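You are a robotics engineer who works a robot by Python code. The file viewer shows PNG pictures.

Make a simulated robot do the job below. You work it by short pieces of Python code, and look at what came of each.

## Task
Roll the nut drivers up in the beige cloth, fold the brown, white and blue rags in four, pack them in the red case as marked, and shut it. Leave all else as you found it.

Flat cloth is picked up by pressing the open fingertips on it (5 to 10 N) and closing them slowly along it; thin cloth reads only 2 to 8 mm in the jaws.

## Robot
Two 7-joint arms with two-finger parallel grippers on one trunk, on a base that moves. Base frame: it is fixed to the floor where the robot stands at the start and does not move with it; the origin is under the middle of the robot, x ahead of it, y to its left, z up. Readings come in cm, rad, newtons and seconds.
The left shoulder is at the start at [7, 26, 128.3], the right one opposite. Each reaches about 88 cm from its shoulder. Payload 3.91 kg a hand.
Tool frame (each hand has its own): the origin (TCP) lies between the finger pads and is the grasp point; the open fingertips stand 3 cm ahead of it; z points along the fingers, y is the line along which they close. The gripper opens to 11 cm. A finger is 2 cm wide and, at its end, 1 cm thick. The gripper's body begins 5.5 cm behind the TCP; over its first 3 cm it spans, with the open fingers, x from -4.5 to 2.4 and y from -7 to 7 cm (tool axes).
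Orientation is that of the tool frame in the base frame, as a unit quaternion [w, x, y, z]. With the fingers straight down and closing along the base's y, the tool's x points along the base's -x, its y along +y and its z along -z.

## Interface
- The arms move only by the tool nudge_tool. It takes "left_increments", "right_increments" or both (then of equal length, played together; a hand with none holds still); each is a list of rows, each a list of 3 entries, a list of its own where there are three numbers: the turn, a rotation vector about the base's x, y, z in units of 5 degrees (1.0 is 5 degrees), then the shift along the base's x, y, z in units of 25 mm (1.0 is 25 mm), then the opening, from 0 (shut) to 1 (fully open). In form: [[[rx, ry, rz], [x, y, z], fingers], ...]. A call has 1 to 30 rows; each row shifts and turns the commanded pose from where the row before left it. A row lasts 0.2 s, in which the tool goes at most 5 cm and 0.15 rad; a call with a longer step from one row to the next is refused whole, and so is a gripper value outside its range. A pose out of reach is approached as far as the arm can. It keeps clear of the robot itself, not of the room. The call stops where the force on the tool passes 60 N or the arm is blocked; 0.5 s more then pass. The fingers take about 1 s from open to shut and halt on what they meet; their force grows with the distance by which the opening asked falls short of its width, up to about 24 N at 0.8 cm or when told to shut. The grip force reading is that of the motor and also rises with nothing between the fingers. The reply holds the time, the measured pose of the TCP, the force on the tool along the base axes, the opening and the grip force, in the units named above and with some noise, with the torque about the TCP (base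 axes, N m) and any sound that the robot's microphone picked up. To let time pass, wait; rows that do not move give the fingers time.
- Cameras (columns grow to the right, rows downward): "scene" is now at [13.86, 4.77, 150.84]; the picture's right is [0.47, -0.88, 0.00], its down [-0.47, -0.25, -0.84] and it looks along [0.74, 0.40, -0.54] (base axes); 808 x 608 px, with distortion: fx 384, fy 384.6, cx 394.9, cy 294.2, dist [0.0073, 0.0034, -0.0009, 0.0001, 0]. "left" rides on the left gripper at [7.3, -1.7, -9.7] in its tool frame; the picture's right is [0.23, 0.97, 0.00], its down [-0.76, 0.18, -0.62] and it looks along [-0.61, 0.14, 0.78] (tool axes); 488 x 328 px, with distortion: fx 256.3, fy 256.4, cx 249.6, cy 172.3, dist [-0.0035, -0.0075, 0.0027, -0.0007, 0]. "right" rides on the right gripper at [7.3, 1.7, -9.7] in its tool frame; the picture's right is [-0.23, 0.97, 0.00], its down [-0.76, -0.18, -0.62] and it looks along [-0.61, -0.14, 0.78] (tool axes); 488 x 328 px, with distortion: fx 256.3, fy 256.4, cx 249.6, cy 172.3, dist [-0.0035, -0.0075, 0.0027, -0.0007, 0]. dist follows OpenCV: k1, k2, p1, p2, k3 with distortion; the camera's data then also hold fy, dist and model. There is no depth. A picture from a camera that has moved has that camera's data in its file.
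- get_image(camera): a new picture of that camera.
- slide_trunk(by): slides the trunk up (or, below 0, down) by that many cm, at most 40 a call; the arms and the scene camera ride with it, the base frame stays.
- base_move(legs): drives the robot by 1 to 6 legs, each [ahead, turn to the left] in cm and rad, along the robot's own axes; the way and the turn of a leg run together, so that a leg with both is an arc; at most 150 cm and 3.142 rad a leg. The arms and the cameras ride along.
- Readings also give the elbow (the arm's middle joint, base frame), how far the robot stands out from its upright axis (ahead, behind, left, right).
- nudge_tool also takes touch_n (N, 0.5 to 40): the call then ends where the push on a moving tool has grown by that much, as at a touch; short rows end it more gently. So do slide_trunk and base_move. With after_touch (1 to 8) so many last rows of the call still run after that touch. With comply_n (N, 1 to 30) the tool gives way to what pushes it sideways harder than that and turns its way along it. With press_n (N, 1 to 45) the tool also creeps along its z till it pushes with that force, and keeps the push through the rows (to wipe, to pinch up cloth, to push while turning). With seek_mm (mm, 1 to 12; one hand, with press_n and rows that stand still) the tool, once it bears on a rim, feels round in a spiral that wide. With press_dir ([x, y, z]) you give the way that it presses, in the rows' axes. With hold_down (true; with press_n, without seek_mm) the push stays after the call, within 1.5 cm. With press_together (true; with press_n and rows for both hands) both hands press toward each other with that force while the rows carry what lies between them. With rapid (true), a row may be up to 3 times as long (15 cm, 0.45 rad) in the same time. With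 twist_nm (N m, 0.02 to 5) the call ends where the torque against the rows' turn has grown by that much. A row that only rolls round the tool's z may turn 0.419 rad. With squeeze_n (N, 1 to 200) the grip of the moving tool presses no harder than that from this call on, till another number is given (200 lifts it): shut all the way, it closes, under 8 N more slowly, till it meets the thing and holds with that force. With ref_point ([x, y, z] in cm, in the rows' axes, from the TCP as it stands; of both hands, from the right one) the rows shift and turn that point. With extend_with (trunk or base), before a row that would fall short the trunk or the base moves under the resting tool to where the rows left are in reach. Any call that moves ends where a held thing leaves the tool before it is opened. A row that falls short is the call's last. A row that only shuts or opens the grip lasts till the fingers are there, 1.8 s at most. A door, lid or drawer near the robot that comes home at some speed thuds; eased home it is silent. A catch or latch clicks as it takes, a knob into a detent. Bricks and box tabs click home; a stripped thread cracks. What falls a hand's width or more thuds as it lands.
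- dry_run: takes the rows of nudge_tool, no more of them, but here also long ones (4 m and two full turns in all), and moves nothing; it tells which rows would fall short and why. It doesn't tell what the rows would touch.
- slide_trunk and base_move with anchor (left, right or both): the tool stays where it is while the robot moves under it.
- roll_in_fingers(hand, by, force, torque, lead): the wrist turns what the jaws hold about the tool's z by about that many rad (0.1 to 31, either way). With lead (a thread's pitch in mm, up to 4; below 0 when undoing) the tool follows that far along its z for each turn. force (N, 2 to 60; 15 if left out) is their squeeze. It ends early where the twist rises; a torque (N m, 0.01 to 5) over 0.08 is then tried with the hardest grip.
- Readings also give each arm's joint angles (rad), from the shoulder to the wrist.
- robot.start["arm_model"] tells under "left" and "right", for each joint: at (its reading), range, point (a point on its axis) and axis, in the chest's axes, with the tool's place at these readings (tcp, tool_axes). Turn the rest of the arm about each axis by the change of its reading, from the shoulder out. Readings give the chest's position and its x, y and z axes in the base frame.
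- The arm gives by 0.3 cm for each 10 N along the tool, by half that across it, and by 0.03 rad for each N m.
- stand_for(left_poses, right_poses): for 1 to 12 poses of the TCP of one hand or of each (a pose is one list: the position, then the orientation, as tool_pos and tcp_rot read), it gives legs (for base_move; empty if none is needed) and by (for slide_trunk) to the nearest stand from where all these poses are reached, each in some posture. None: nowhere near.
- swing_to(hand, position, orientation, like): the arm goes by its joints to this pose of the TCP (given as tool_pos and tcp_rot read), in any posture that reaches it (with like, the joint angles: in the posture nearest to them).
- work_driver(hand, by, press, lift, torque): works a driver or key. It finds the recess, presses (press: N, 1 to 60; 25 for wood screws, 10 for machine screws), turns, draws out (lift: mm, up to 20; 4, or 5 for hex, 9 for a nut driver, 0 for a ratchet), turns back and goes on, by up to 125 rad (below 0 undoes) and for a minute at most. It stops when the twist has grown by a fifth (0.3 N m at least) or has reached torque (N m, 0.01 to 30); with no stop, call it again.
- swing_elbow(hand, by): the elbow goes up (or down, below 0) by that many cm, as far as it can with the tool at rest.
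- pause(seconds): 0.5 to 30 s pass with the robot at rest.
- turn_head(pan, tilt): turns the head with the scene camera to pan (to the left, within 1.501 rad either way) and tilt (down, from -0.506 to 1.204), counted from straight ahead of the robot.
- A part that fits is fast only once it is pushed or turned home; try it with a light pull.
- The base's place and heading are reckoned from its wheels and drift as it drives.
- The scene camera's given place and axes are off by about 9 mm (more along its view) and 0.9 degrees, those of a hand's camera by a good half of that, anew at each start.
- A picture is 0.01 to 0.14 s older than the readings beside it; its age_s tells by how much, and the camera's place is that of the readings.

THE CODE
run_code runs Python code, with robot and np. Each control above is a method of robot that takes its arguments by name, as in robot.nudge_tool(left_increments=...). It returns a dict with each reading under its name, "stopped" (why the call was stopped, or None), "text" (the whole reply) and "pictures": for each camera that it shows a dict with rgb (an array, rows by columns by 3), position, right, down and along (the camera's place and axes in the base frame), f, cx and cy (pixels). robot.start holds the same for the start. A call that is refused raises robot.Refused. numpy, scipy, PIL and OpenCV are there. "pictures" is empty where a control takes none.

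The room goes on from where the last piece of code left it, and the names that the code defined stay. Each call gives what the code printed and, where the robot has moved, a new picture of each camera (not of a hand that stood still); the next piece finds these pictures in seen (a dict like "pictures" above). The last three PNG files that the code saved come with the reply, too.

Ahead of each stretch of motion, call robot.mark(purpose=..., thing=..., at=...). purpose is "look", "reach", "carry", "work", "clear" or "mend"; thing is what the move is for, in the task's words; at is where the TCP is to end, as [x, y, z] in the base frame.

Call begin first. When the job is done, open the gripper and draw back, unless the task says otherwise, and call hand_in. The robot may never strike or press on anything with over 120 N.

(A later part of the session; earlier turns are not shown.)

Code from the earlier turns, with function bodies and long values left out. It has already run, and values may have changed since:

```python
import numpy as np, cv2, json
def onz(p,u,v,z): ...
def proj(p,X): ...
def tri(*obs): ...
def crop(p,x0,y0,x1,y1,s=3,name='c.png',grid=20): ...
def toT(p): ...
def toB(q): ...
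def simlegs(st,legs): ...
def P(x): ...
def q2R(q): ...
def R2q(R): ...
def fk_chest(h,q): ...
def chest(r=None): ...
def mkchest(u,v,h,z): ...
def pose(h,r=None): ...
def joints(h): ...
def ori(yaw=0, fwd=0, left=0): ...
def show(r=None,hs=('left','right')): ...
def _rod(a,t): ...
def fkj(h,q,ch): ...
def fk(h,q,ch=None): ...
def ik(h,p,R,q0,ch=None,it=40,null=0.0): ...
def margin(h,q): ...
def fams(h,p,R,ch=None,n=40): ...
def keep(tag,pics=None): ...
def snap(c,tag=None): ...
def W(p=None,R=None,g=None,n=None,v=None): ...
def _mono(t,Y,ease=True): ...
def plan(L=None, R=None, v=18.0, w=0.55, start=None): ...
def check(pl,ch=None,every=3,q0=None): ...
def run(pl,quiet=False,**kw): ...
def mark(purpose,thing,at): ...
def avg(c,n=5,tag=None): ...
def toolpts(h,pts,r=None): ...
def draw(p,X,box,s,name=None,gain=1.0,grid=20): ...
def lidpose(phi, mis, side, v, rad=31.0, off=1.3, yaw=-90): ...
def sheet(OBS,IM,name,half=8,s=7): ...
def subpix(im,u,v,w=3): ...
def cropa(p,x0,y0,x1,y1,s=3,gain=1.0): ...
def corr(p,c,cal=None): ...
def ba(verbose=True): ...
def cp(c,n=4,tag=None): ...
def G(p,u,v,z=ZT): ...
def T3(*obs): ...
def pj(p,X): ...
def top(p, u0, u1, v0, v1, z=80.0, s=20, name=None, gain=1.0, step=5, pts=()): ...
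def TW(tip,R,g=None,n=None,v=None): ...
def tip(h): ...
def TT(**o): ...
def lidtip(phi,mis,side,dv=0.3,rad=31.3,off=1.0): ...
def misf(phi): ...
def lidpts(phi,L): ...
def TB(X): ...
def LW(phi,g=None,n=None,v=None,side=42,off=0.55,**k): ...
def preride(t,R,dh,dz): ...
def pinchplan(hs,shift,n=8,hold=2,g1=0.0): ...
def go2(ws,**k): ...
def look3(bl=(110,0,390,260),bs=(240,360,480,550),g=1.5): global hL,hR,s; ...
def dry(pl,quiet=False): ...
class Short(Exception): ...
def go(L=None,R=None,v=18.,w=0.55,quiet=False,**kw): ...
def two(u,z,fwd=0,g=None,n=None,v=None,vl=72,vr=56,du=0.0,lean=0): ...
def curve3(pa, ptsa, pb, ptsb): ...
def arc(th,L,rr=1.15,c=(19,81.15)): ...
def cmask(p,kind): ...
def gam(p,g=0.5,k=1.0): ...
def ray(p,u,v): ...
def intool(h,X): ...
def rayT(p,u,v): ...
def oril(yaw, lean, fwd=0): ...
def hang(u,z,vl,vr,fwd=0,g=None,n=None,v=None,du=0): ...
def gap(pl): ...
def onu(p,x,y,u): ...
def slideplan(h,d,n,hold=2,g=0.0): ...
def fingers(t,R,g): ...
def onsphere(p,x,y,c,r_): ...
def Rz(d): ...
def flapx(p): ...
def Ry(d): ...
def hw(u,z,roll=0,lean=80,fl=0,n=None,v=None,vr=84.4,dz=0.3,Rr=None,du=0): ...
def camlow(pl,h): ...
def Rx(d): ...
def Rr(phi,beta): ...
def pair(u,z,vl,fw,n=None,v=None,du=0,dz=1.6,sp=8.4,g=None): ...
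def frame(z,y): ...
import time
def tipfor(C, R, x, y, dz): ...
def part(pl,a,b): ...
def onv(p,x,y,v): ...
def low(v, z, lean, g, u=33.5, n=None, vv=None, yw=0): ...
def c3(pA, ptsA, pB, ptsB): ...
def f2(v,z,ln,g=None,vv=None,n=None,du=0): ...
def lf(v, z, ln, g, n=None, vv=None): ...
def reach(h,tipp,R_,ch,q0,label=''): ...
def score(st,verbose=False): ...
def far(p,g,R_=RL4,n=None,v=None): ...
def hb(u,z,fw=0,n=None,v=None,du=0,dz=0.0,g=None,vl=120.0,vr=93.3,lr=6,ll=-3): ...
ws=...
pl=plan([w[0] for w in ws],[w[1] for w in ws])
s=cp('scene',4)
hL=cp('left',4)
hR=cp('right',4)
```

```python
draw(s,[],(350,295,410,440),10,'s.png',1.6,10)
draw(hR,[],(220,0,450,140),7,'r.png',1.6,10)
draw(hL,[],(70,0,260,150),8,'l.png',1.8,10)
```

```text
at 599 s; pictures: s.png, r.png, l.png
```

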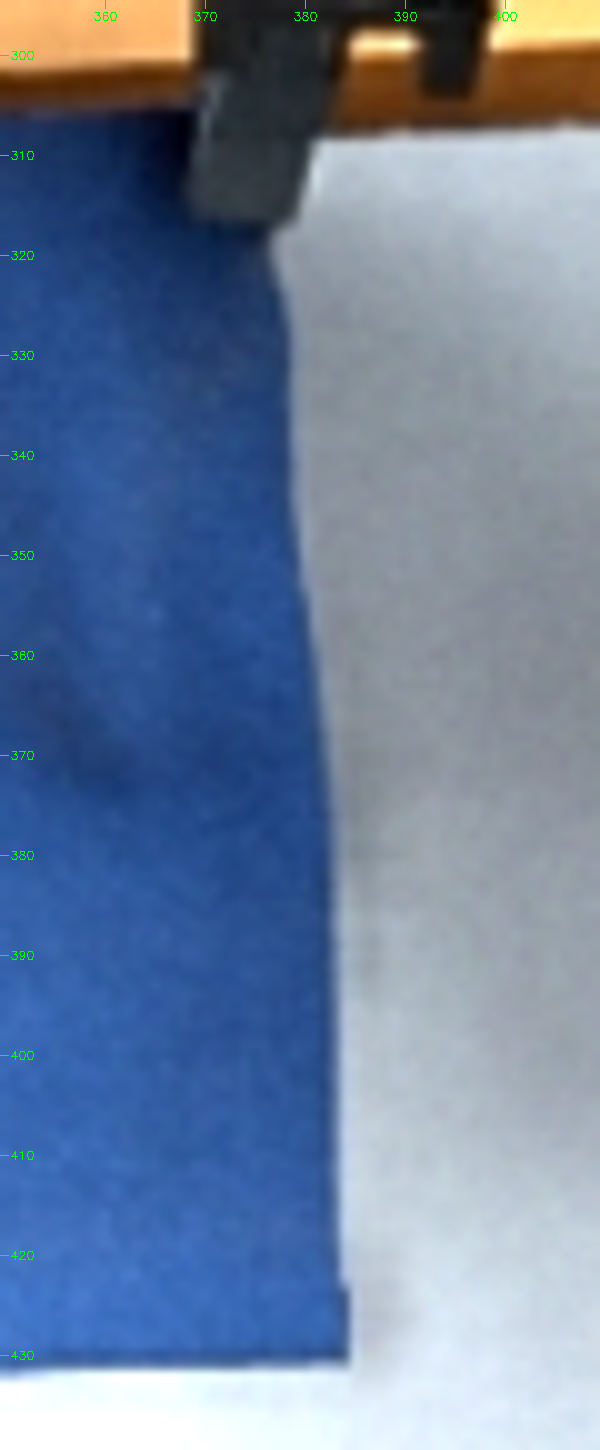

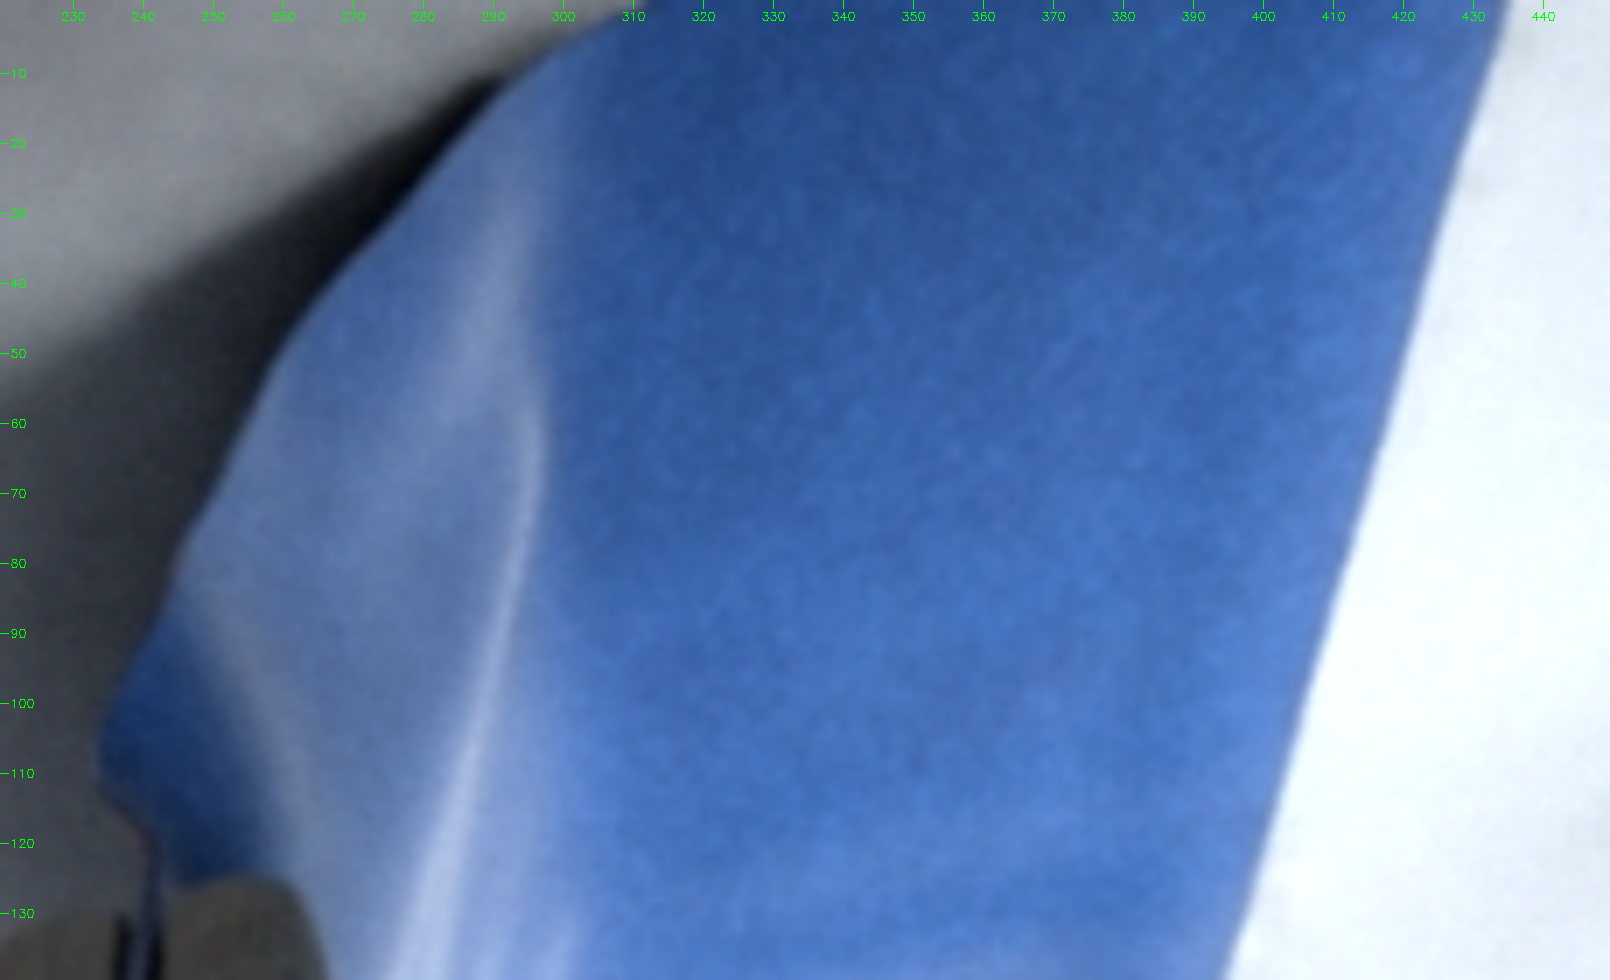

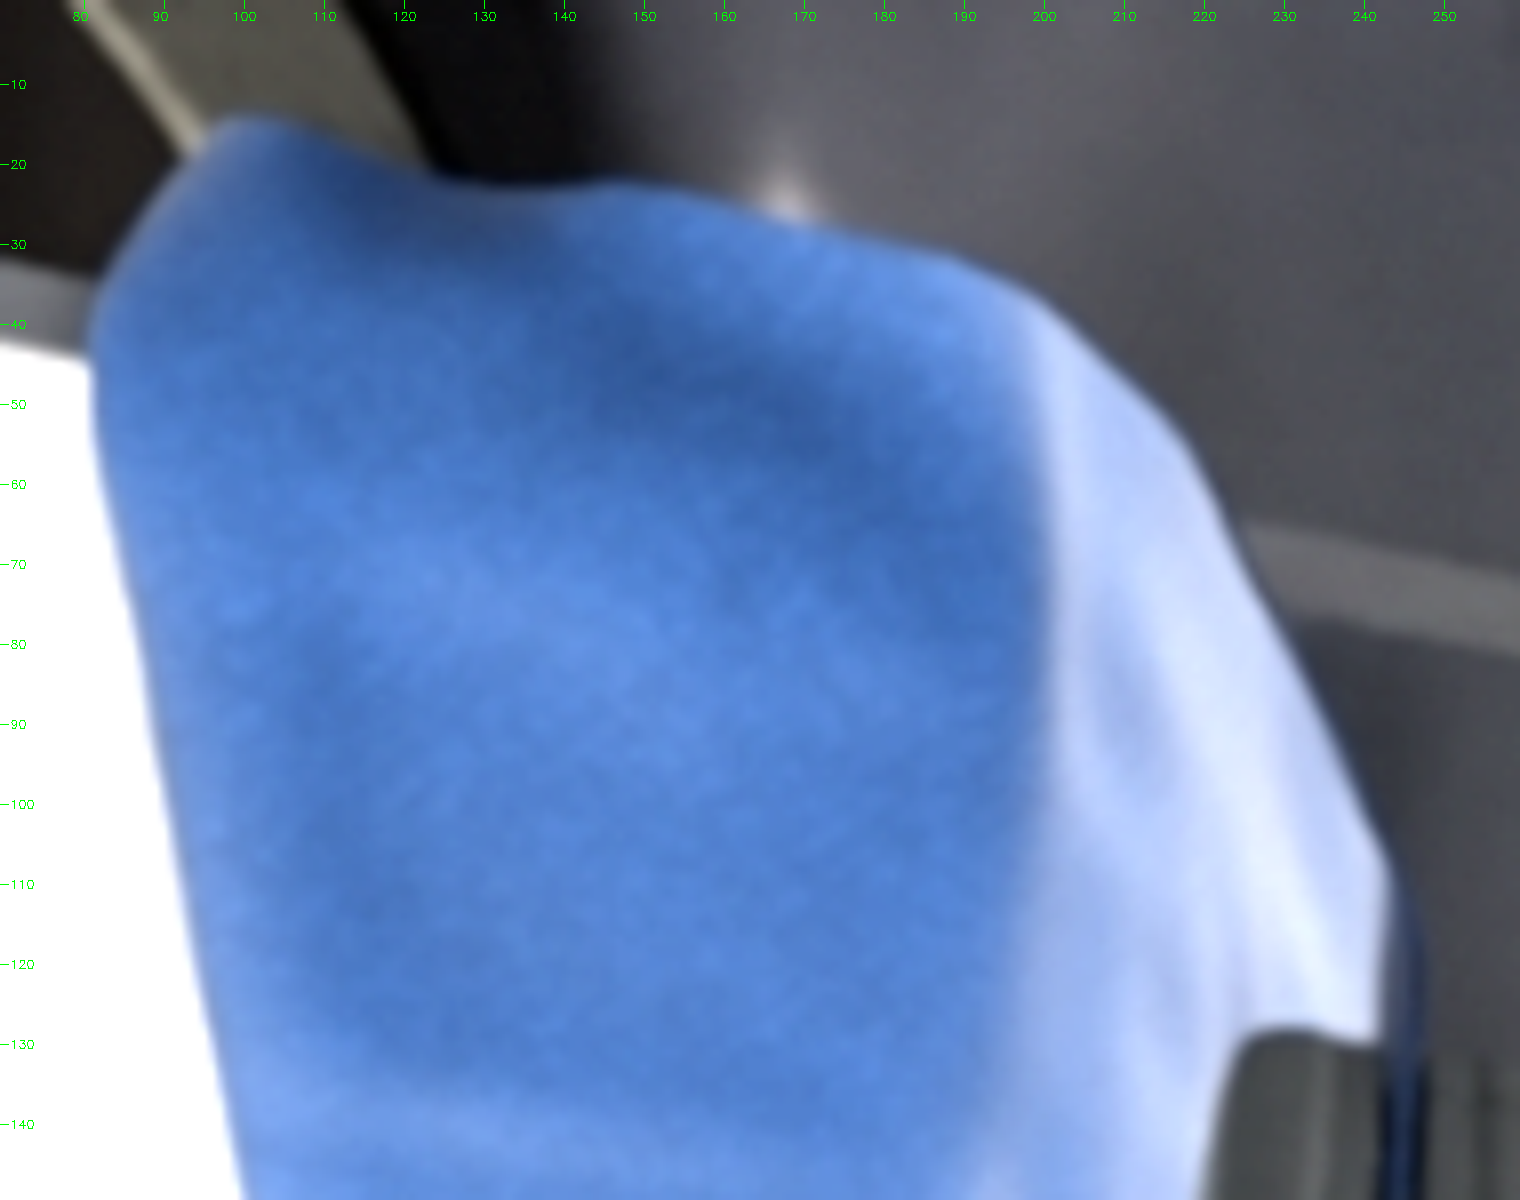

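```python
sp=[(376.5,319),(378.5,328),(378.7,343),(380.5,355),(382,367),(383,380),(383,395),(383.3,410),(383.5,423),(384.3,431)]
P=[np.array(o[0]) for o in curve3(hR,[(241,120),(234,110),(237,98),(245,78),(259,51),(277,30),(293,12),(310,1)],s,sp)]
P=[tip('right')+np.array([0,-0.9,-0.2])]+P+[G(s,384.3,431,80.3)]
print(np.round(P,1));print(sum(np.linalg.norm(a-b) for a,b in zip(P[:-1],P[1:])))
```

```text
[[44.4 92.4 93.8]
 [44.3 93.  92.3]
 [44.8 92.9 91.6]
 [44.5 92.7 90.7]
 [43.9 92.6 88.9]
 [42.8 92.6 85.7]
 [41.2 92.3 83.7]
 [39.7 92.1 81.6]
 [38.2 92.  80.6]
 [27.6 92.1 80.3]]
26.307884608368582
at 599 s; pictures: none, as the robot has not moved
```

```python
k_=dict(vl=119.75,vr=93.05,lr=10)
ws=[hb(38.6,92.3,3,v=11,**k_),hb(33.5,87.7,7,v=11,du=-0.1,**k_),hb(31.2,83.8,10,v=8,du=-0.2,**k_),hb(30.7,81.8,10,v=5,du=-0.3,**k_)]
mark('work','blue rag',ws[-1][0]['p'])
go2(ws)
time.sleep(1)
s=cp('scene',4); hL=cp('left',4); hR=cp('right',4)
top(s,15,55,80,128,80.5,22,'t.png',1.4)
```

```text
t 601.5 stopped None base [-17.8  92.3] -0.052 chest z 127.98
left [ 30.22 119.93  84.78] z [ 0.18 -0.05 -0.98] y [0.98 0.01 0.18] F [ 0.3  0.3 -0.2] open 0.2 gf 19.1 q [ 1.48  0.76 -2.13  1.93 -0.87 -0.41  1.12] elb [ 21. 141. 124.]
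right [29.91 92.59 84.63] z [ 0.16  0.17 -0.97] y [-0.99  0.02 -0.16] F [0.6 0.9 0.8] open 0.2 gf 24.0 q [ 1.5  -0.05 -2.15  1.59 -0.82 -0.25  1.56] elb [ 26.  68. 124.]
["left joints allow a turn about the tool's z of: [4.189, -1.92]", "right joints allow a turn about the tool's z of: [1.745, -4.712]"]
at 602 s; pictures: scene, right, left, t.png
```

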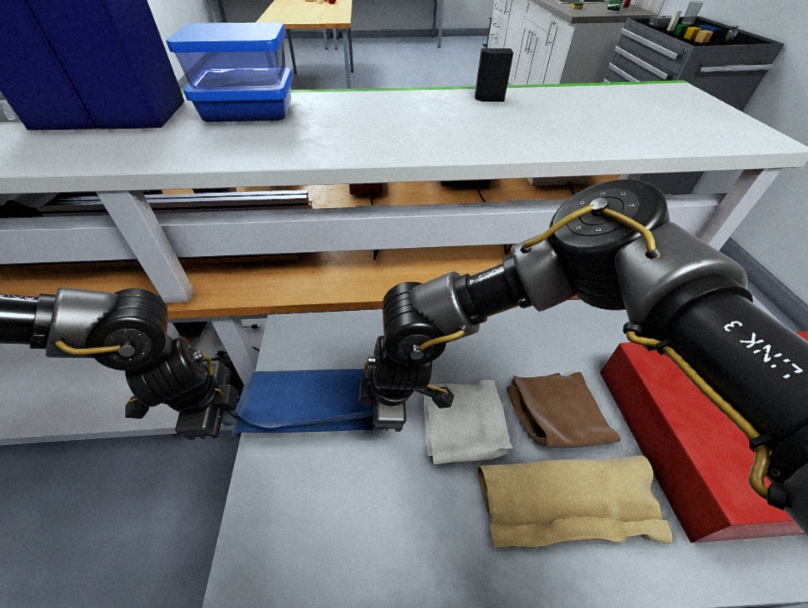

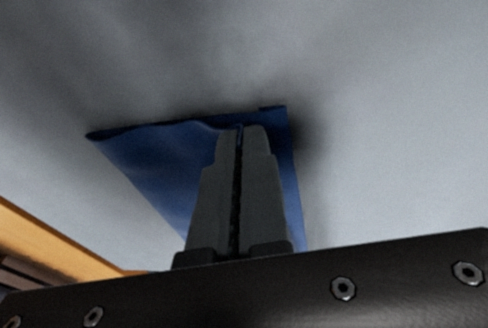

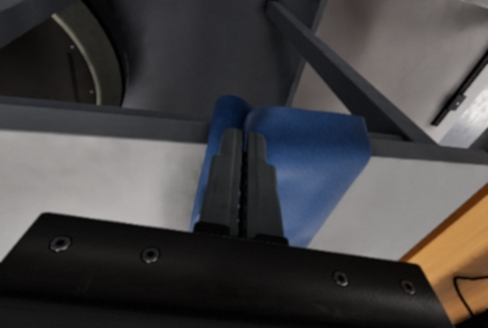

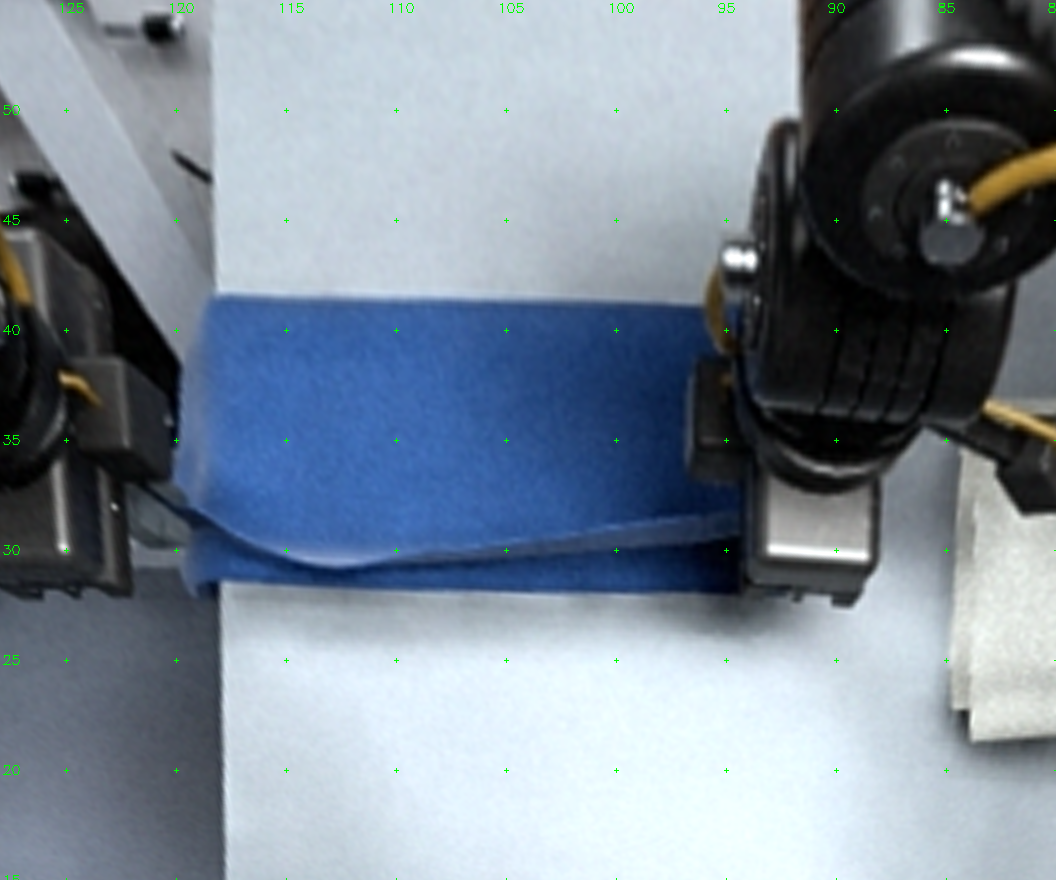

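```python
Lw=[TW([30.6,119.8,82.1],ori(270,10,-3),g=3.6,n=4),TW([30.1,120.5,87],ori(270,10,-6),g=3.8,v=12),TW([32,124.5,88],ori(225,5,-35),g=4.6),TW([34.6,125.5,81.5],ori(180,0,-64),g=5.6)]
Rw=[TW([30.3,93.05,82.2],ori(-270,10,10),g=3.6,n=4),TW([29.6,92.2,87.5],ori(-270,10,12),g=3.6,v=12),TW([28,78,96],ori(-270,12,20),g=3),TW([27,60,100],ori(-270,14,24),g=2.0)]
pl=plan(Lw,Rw);check(pl);assert dry(pl,True)
mark('clear','blue rag',Lw[1]['p'])
run(part(pl,0,7),True)
mark('reach','blue rag',Lw[-1]['p'])
run(part(pl,7,99))
time.sleep(1)
s=cp('scene',4); hL=cp('left',4)
top(s,15,55,80,128,80.5,22,'t.png',1.4)
draw(hL,[],(150,0,350,220),6,'l.png',3,10)
```

```text
left rows 25 worst (np.float64(0.0), 25) min margin 0.35 q end [ 0.99  0.87 -1.7   0.91 -0.61  1.15 -1.26] elbow [  9. 141. 113.] [ 20. 150. 123.]
right rows 25 worst (np.float64(0.0), 25) min margin 0.29 q end [ 1.57  1.18 -1.64  2.16 -1.03  0.02  0.93] elbow [  4.  31. 119.] [ 25.  67. 128.]
t 608.0 stopped None base [-17.8  92.3] -0.052 chest z 127.93
left [ 34.55 128.19  82.77] z [-0.   -0.9  -0.44] y [-0.01 -0.44  0.9 ] F [-0.4 -0.2 -0.5] open 5.72 gf 0.0 q [ 1.08  0.9  -2.04  1.    0.04  1.15 -0.78] elb [ 14. 145. 114.]
right [ 26.28  58.8  102.69] z [ 0.24  0.4  -0.88] y [-0.97  0.05 -0.24] F [1.5 1.2 1.4] open 1.89 gf 0.0 q [ 1.94  1.13 -2.15  2.17 -0.8   0.03  0.95] elb [  4.  32. 133.]
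["left joints allow a turn about the tool's z of: [3.316, -5.061]", "right joints allow a turn about the tool's z of: [1.92, -3.84]"]
at 608 s; pictures: scene, right, left, t.png, l.png
```

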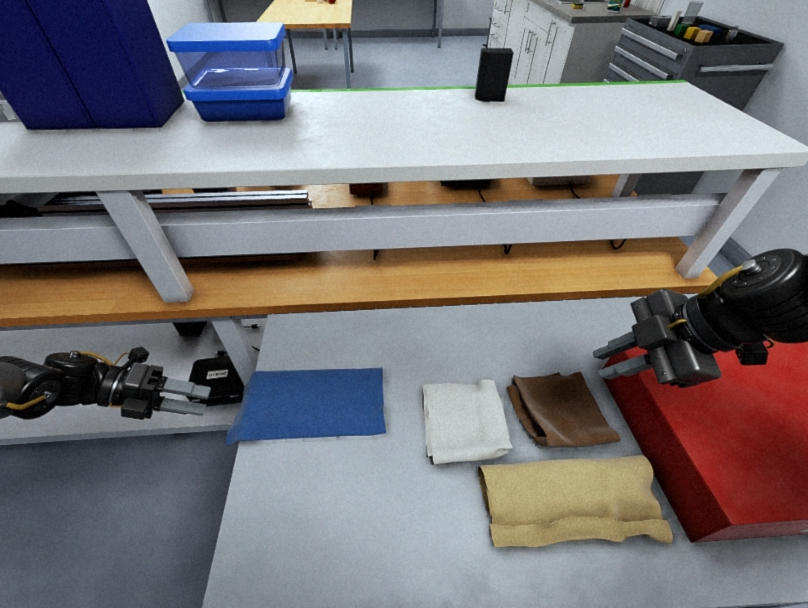

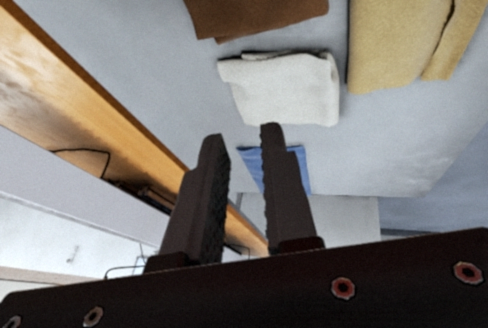

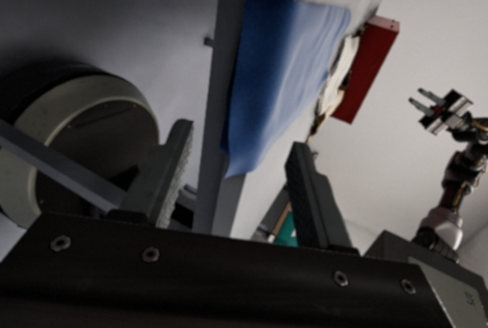

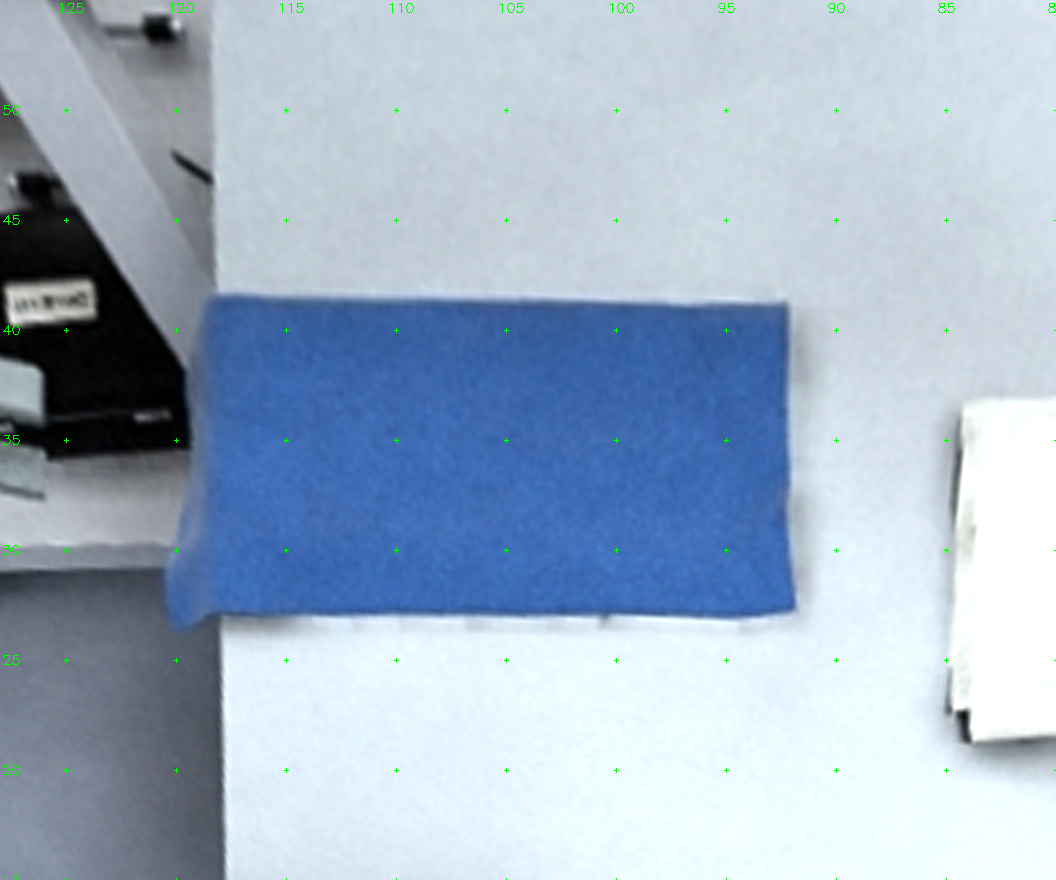

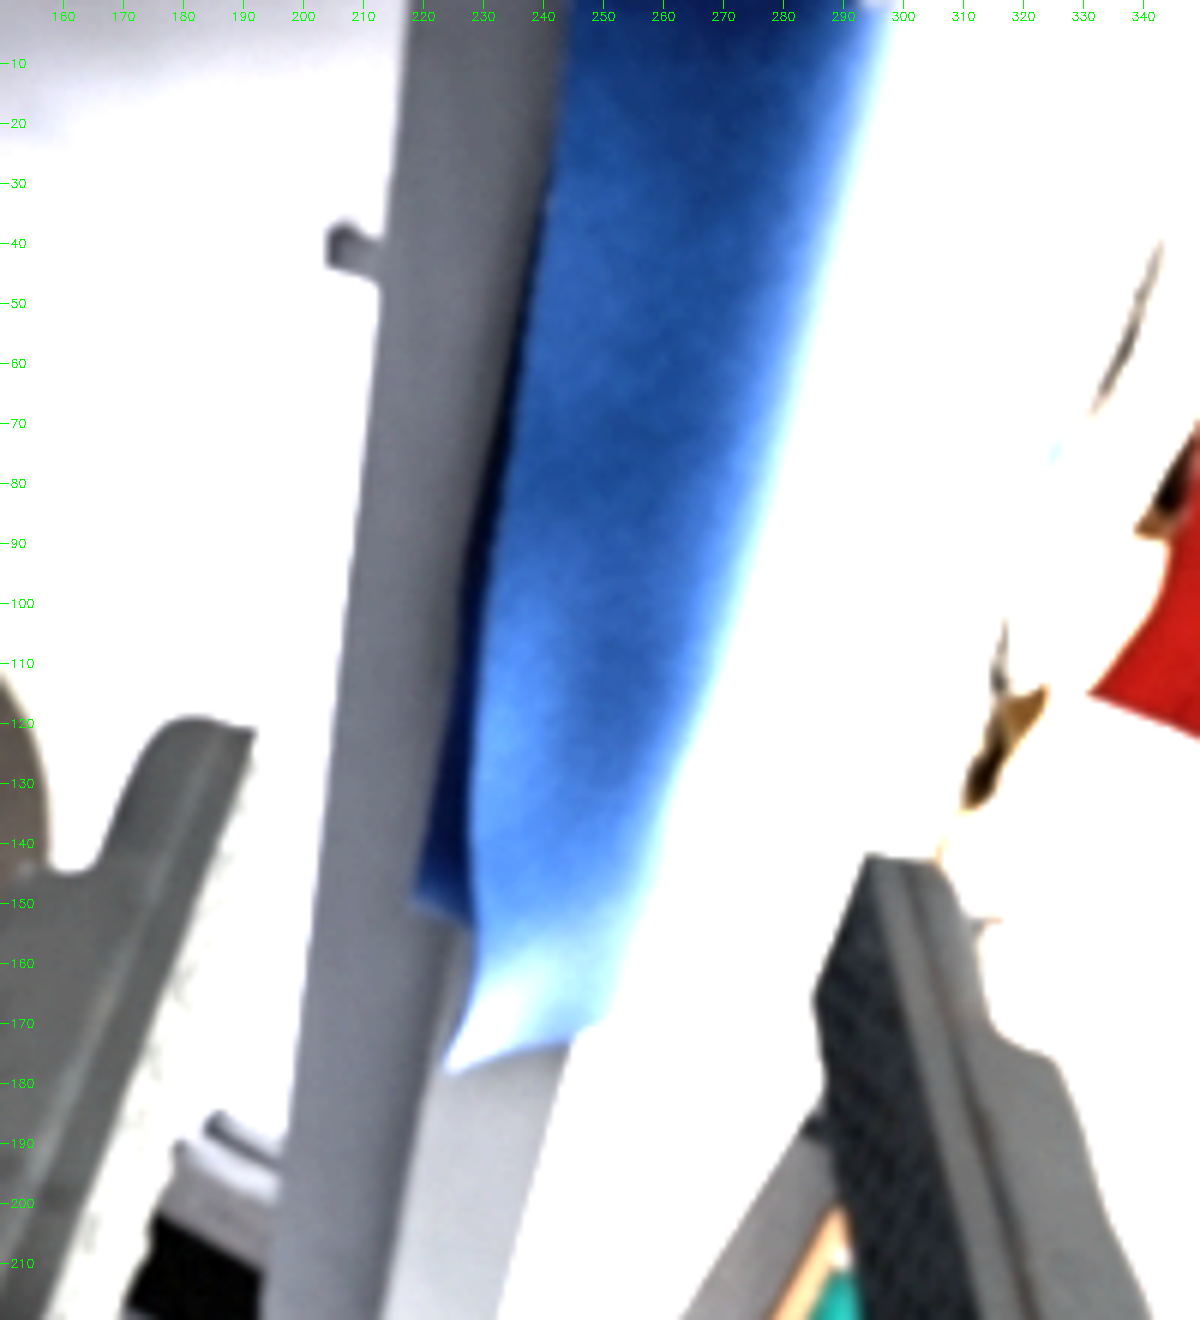

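```python
for px in [(229,105),(225,105),(233,80),(230,80)]: print(px,[onv(hL,*px,v) for v in (119.5,120.3)])
U=34.4
Lw=[low(122.8,76.2,82,5.8,U,vv=10),low(118.8,76.1,84,5.8,U,vv=7),low(118.8,77.7,84,5.6,U,n=2),low(119.3,78.7,84,5.0,U,n=2),low(119.65,79.6,82,4.2,U,n=2),low(119.3,80.1,80,3.4,U,n=2)]
mark('reach','blue rag',Lw[-1]['p'])
go(Lw)
hL=cp('left',4); s=cp('scene',4)
draw(hL,[],(130,20,370,260),5,'l.png',3.0,10)
draw(s,[],(195,350,285,460),10,'s.png',1.6,10)
```

```text
(229, 105) [array([ 33.57, 119.5 ,  77.25]), array([ 33.96, 120.3 ,  77.63])]
(225, 105) [array([ 33.42, 119.5 ,  76.88]), array([ 33.82, 120.3 ,  77.28])]
(233, 80) [array([ 35.67, 119.5 ,  77.2 ]), array([ 35.97, 120.3 ,  77.58])]
(230, 80) [array([ 35.57, 119.5 ,  76.94]), array([ 35.88, 120.3 ,  77.33])]
t 611.1 stopped None base [-17.8  92.3] -0.052 chest z 127.93
left [ 34.41 122.04  82.28] z [ 0.01 -0.99 -0.17] y [ 0.01 -0.17  0.99] F [-0.9 -0.5 -0.6] open 3.43 gf 0.0 q [ 0.83  0.79 -1.71  0.87  0.1   1.32 -0.72] elb [ 13. 141. 108.]
["left joints allow a turn about the tool's z of: [3.142, -4.887]"]
at 611 s; pictures: scene, left, l.png, s.png
```

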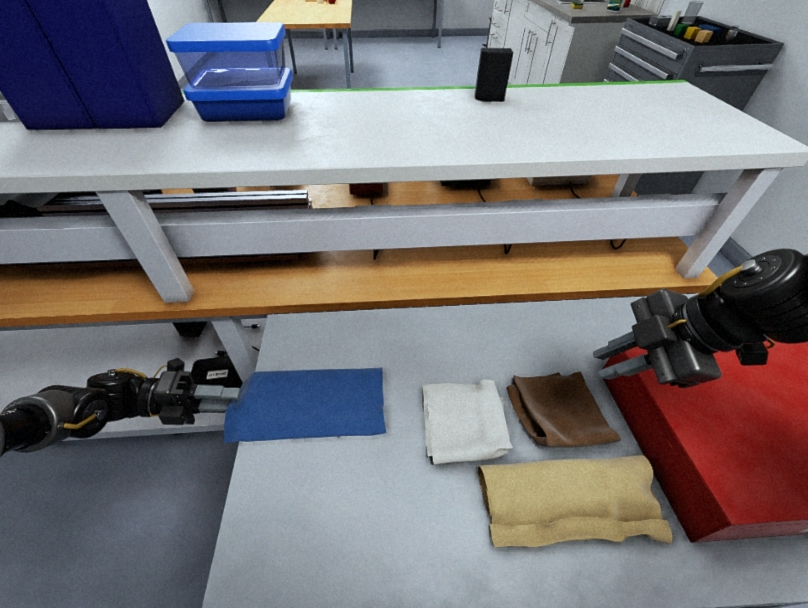

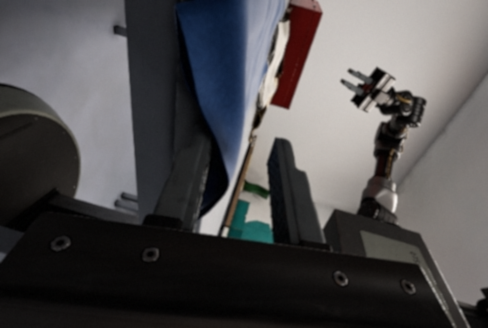

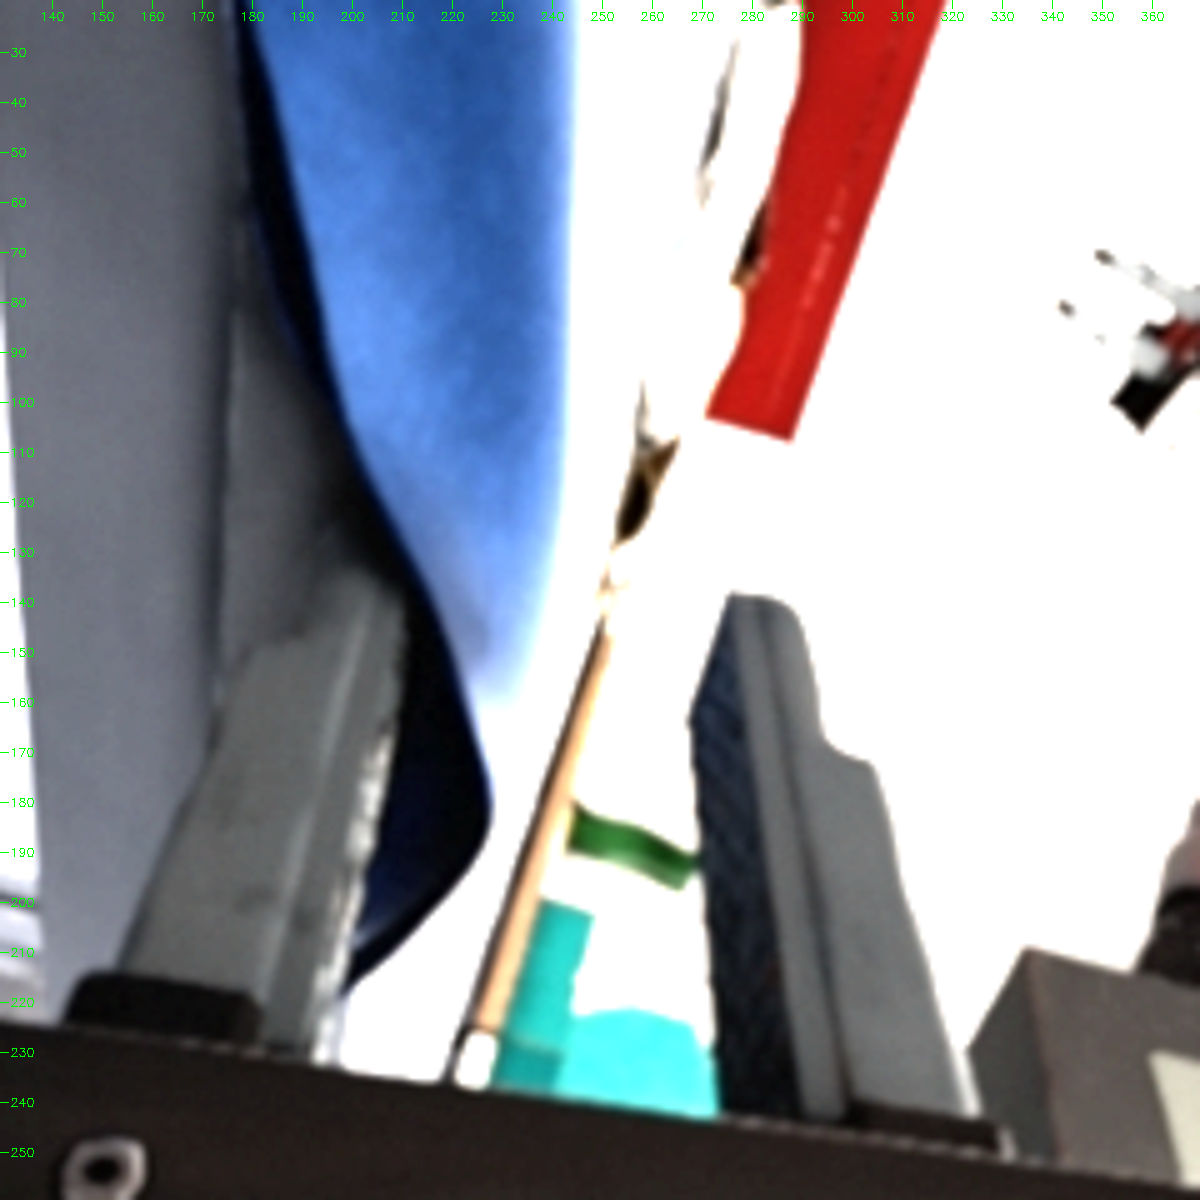

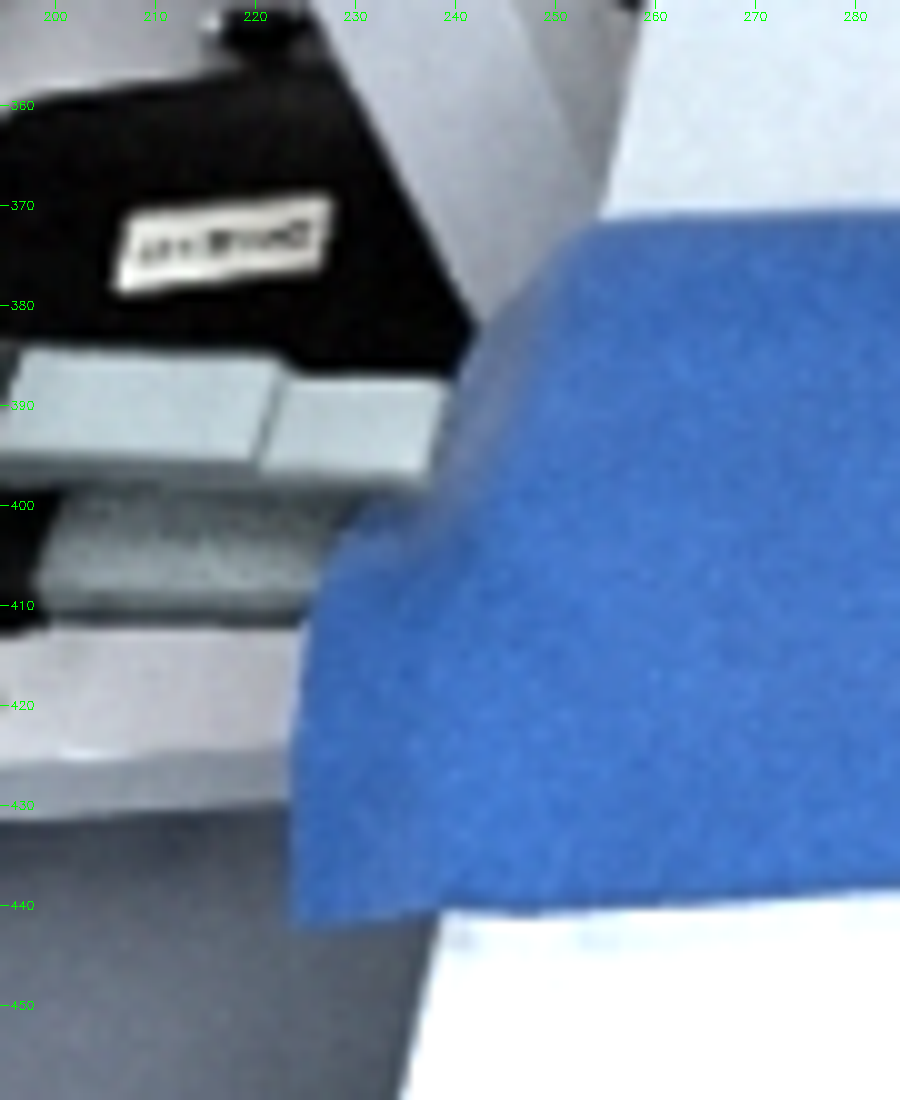

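```python
r=go([low(118.8,80.3,78,2.2,U,n=3),low(118.8,80.35,76,0,U,n=4),W(n=3)])
assert r['left_opening']>0.23
def f2(v,z,ln,g=None,vv=None,n=None): return TW([34.4+(v-118.8)*0.008,v,z],ori(180,0,ln),g,n,vv)
Lw=[f2(116.8,85,-60,vv=9),f2(112.3,89.6,-36,vv=10),f2(106.5,91.4,-10,vv=10),f2(101,89.9,8,vv=10),f2(96.8,86,14,vv=9),f2(95.1,83.4,17,vv=7),f2(94.7,82.2,17,vv=4)]
mark('work','blue rag',Lw[-1]['p'])
go(Lw)
time.sleep(1)
hL=cp('left',4); s=cp('scene',4)
top(s,15,50,80,120,80.7,26,'t.png',1.4)
draw(hL,[],(60,0,420,260),4,'l.png',1.8)
```

```text
t 613.2 stopped None base [-17.8  92.3] -0.052 chest z 127.93
left [ 34.38 121.57  81.06] z [ 0.   -0.97 -0.25] y [ 0.   -0.25  0.97] F [-0.8 -0.2 -0.6] open 0.26 gf 24.6 q [ 0.87  0.78 -1.79  0.9   0.09  1.24 -0.74] elb [ 14. 141. 109.]
["left joints allow a turn about the tool's z of: [3.142, -4.887]"]
t 618.8 stopped None base [-17.8  92.3] -0.052 chest z 127.97
left [34.2  93.87 85.09] z [-0.    0.29 -0.96] y [-0.   -0.96 -0.29] F [0.5 0.7 0. ] open 0.29 gf 23.9 q [ 1.5  -0.26 -2.26  1.12 -1.23  0.19 -0.12] elb [ 26. 104. 124.]
["left joints allow a turn about the tool's z of: [2.967, -3.142]"]
at 619 s; pictures: scene, left, t.png, l.png
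```

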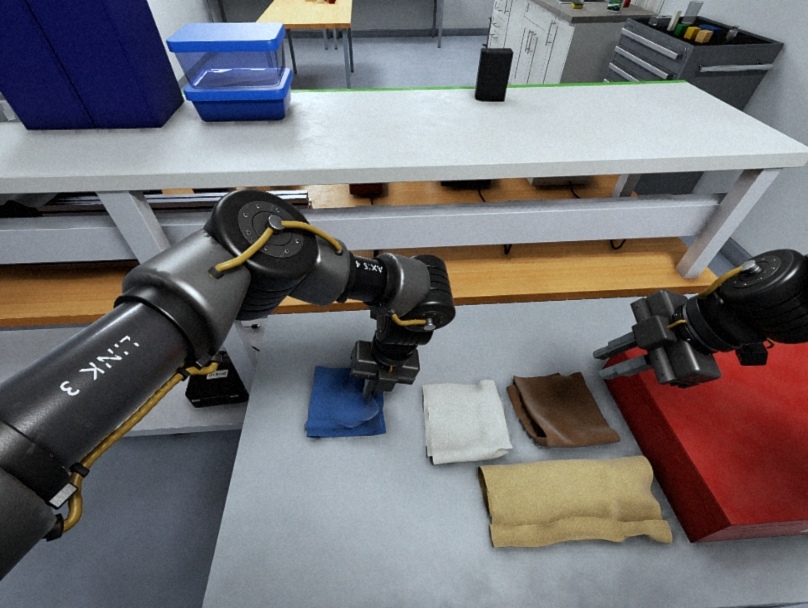

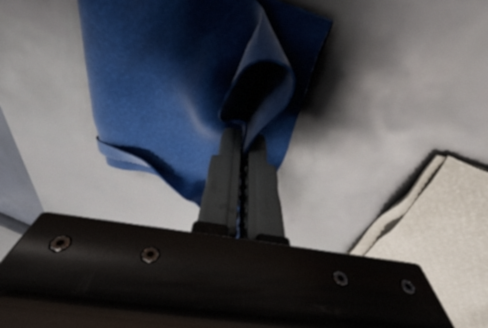

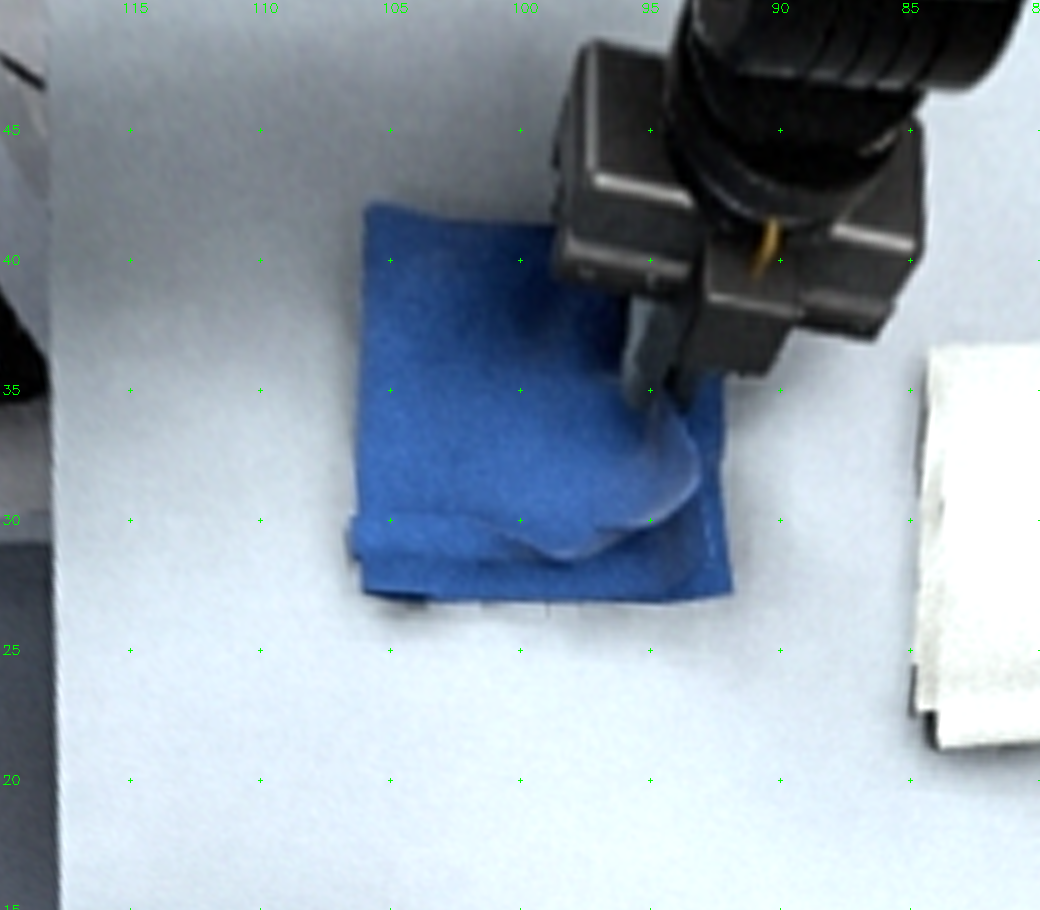

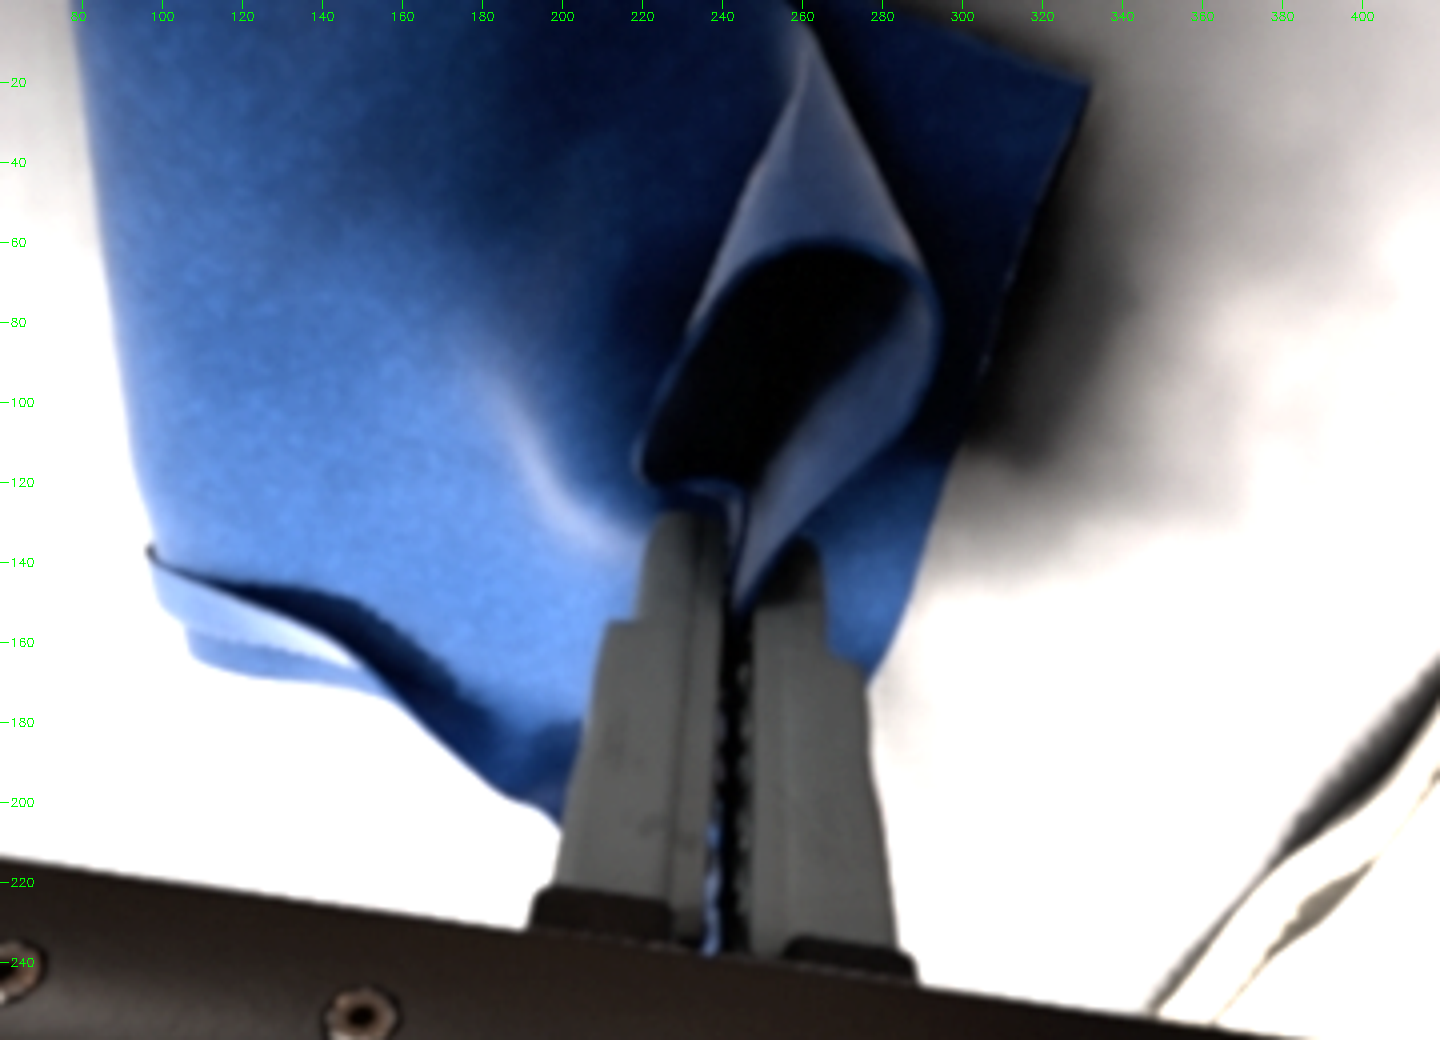

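```python
def lf(v,z,ln,g,n=None,vv=None):
    R_=ori(180,0,ln);return TW(np.array([34.2,v,z])+R_[:,1]*g/2,R_,g,n,vv)
Lw=[lf(94.7,82.3,14,2.4,n=4),lf(92.4,82.0,12,2.6,n=3),lf(91.2,82.8,10,2.8,n=2),lf(93,89,2,4.0,vv=12),TW([34.2,101,92],ori(180,0,-4),g=6.2,v=12)]
mark('clear','blue rag',Lw[-1]['p'])
go(Lw)
time.sleep(1.5)
hL=cp('left',4); s=cp('scene',4);hR=cp('right',4)
top(s,20,50,85,115,80.7,36,'t.png',1.7)
draw(hL,[],(140,0,380,180),6,'l.png',1.8)
```

```text
t 622.6 stopped None base [-17.8  92.3] -0.052 chest z 128.07
left [ 34.18 101.24  94.98] z [ 0.   -0.07 -1.  ] y [-0.   -1.    0.07] F [ 0.5  0.2 -0.2] open 6.16 gf 0.0 q [ 1.69  0.28 -2.02  1.72 -1.08  0.06 -0.09] elb [ 28. 124. 131.]
["left joints allow a turn about the tool's z of: [3.142, -3.142]"]
at 623 s; pictures: scene, left, t.png, l.png
```

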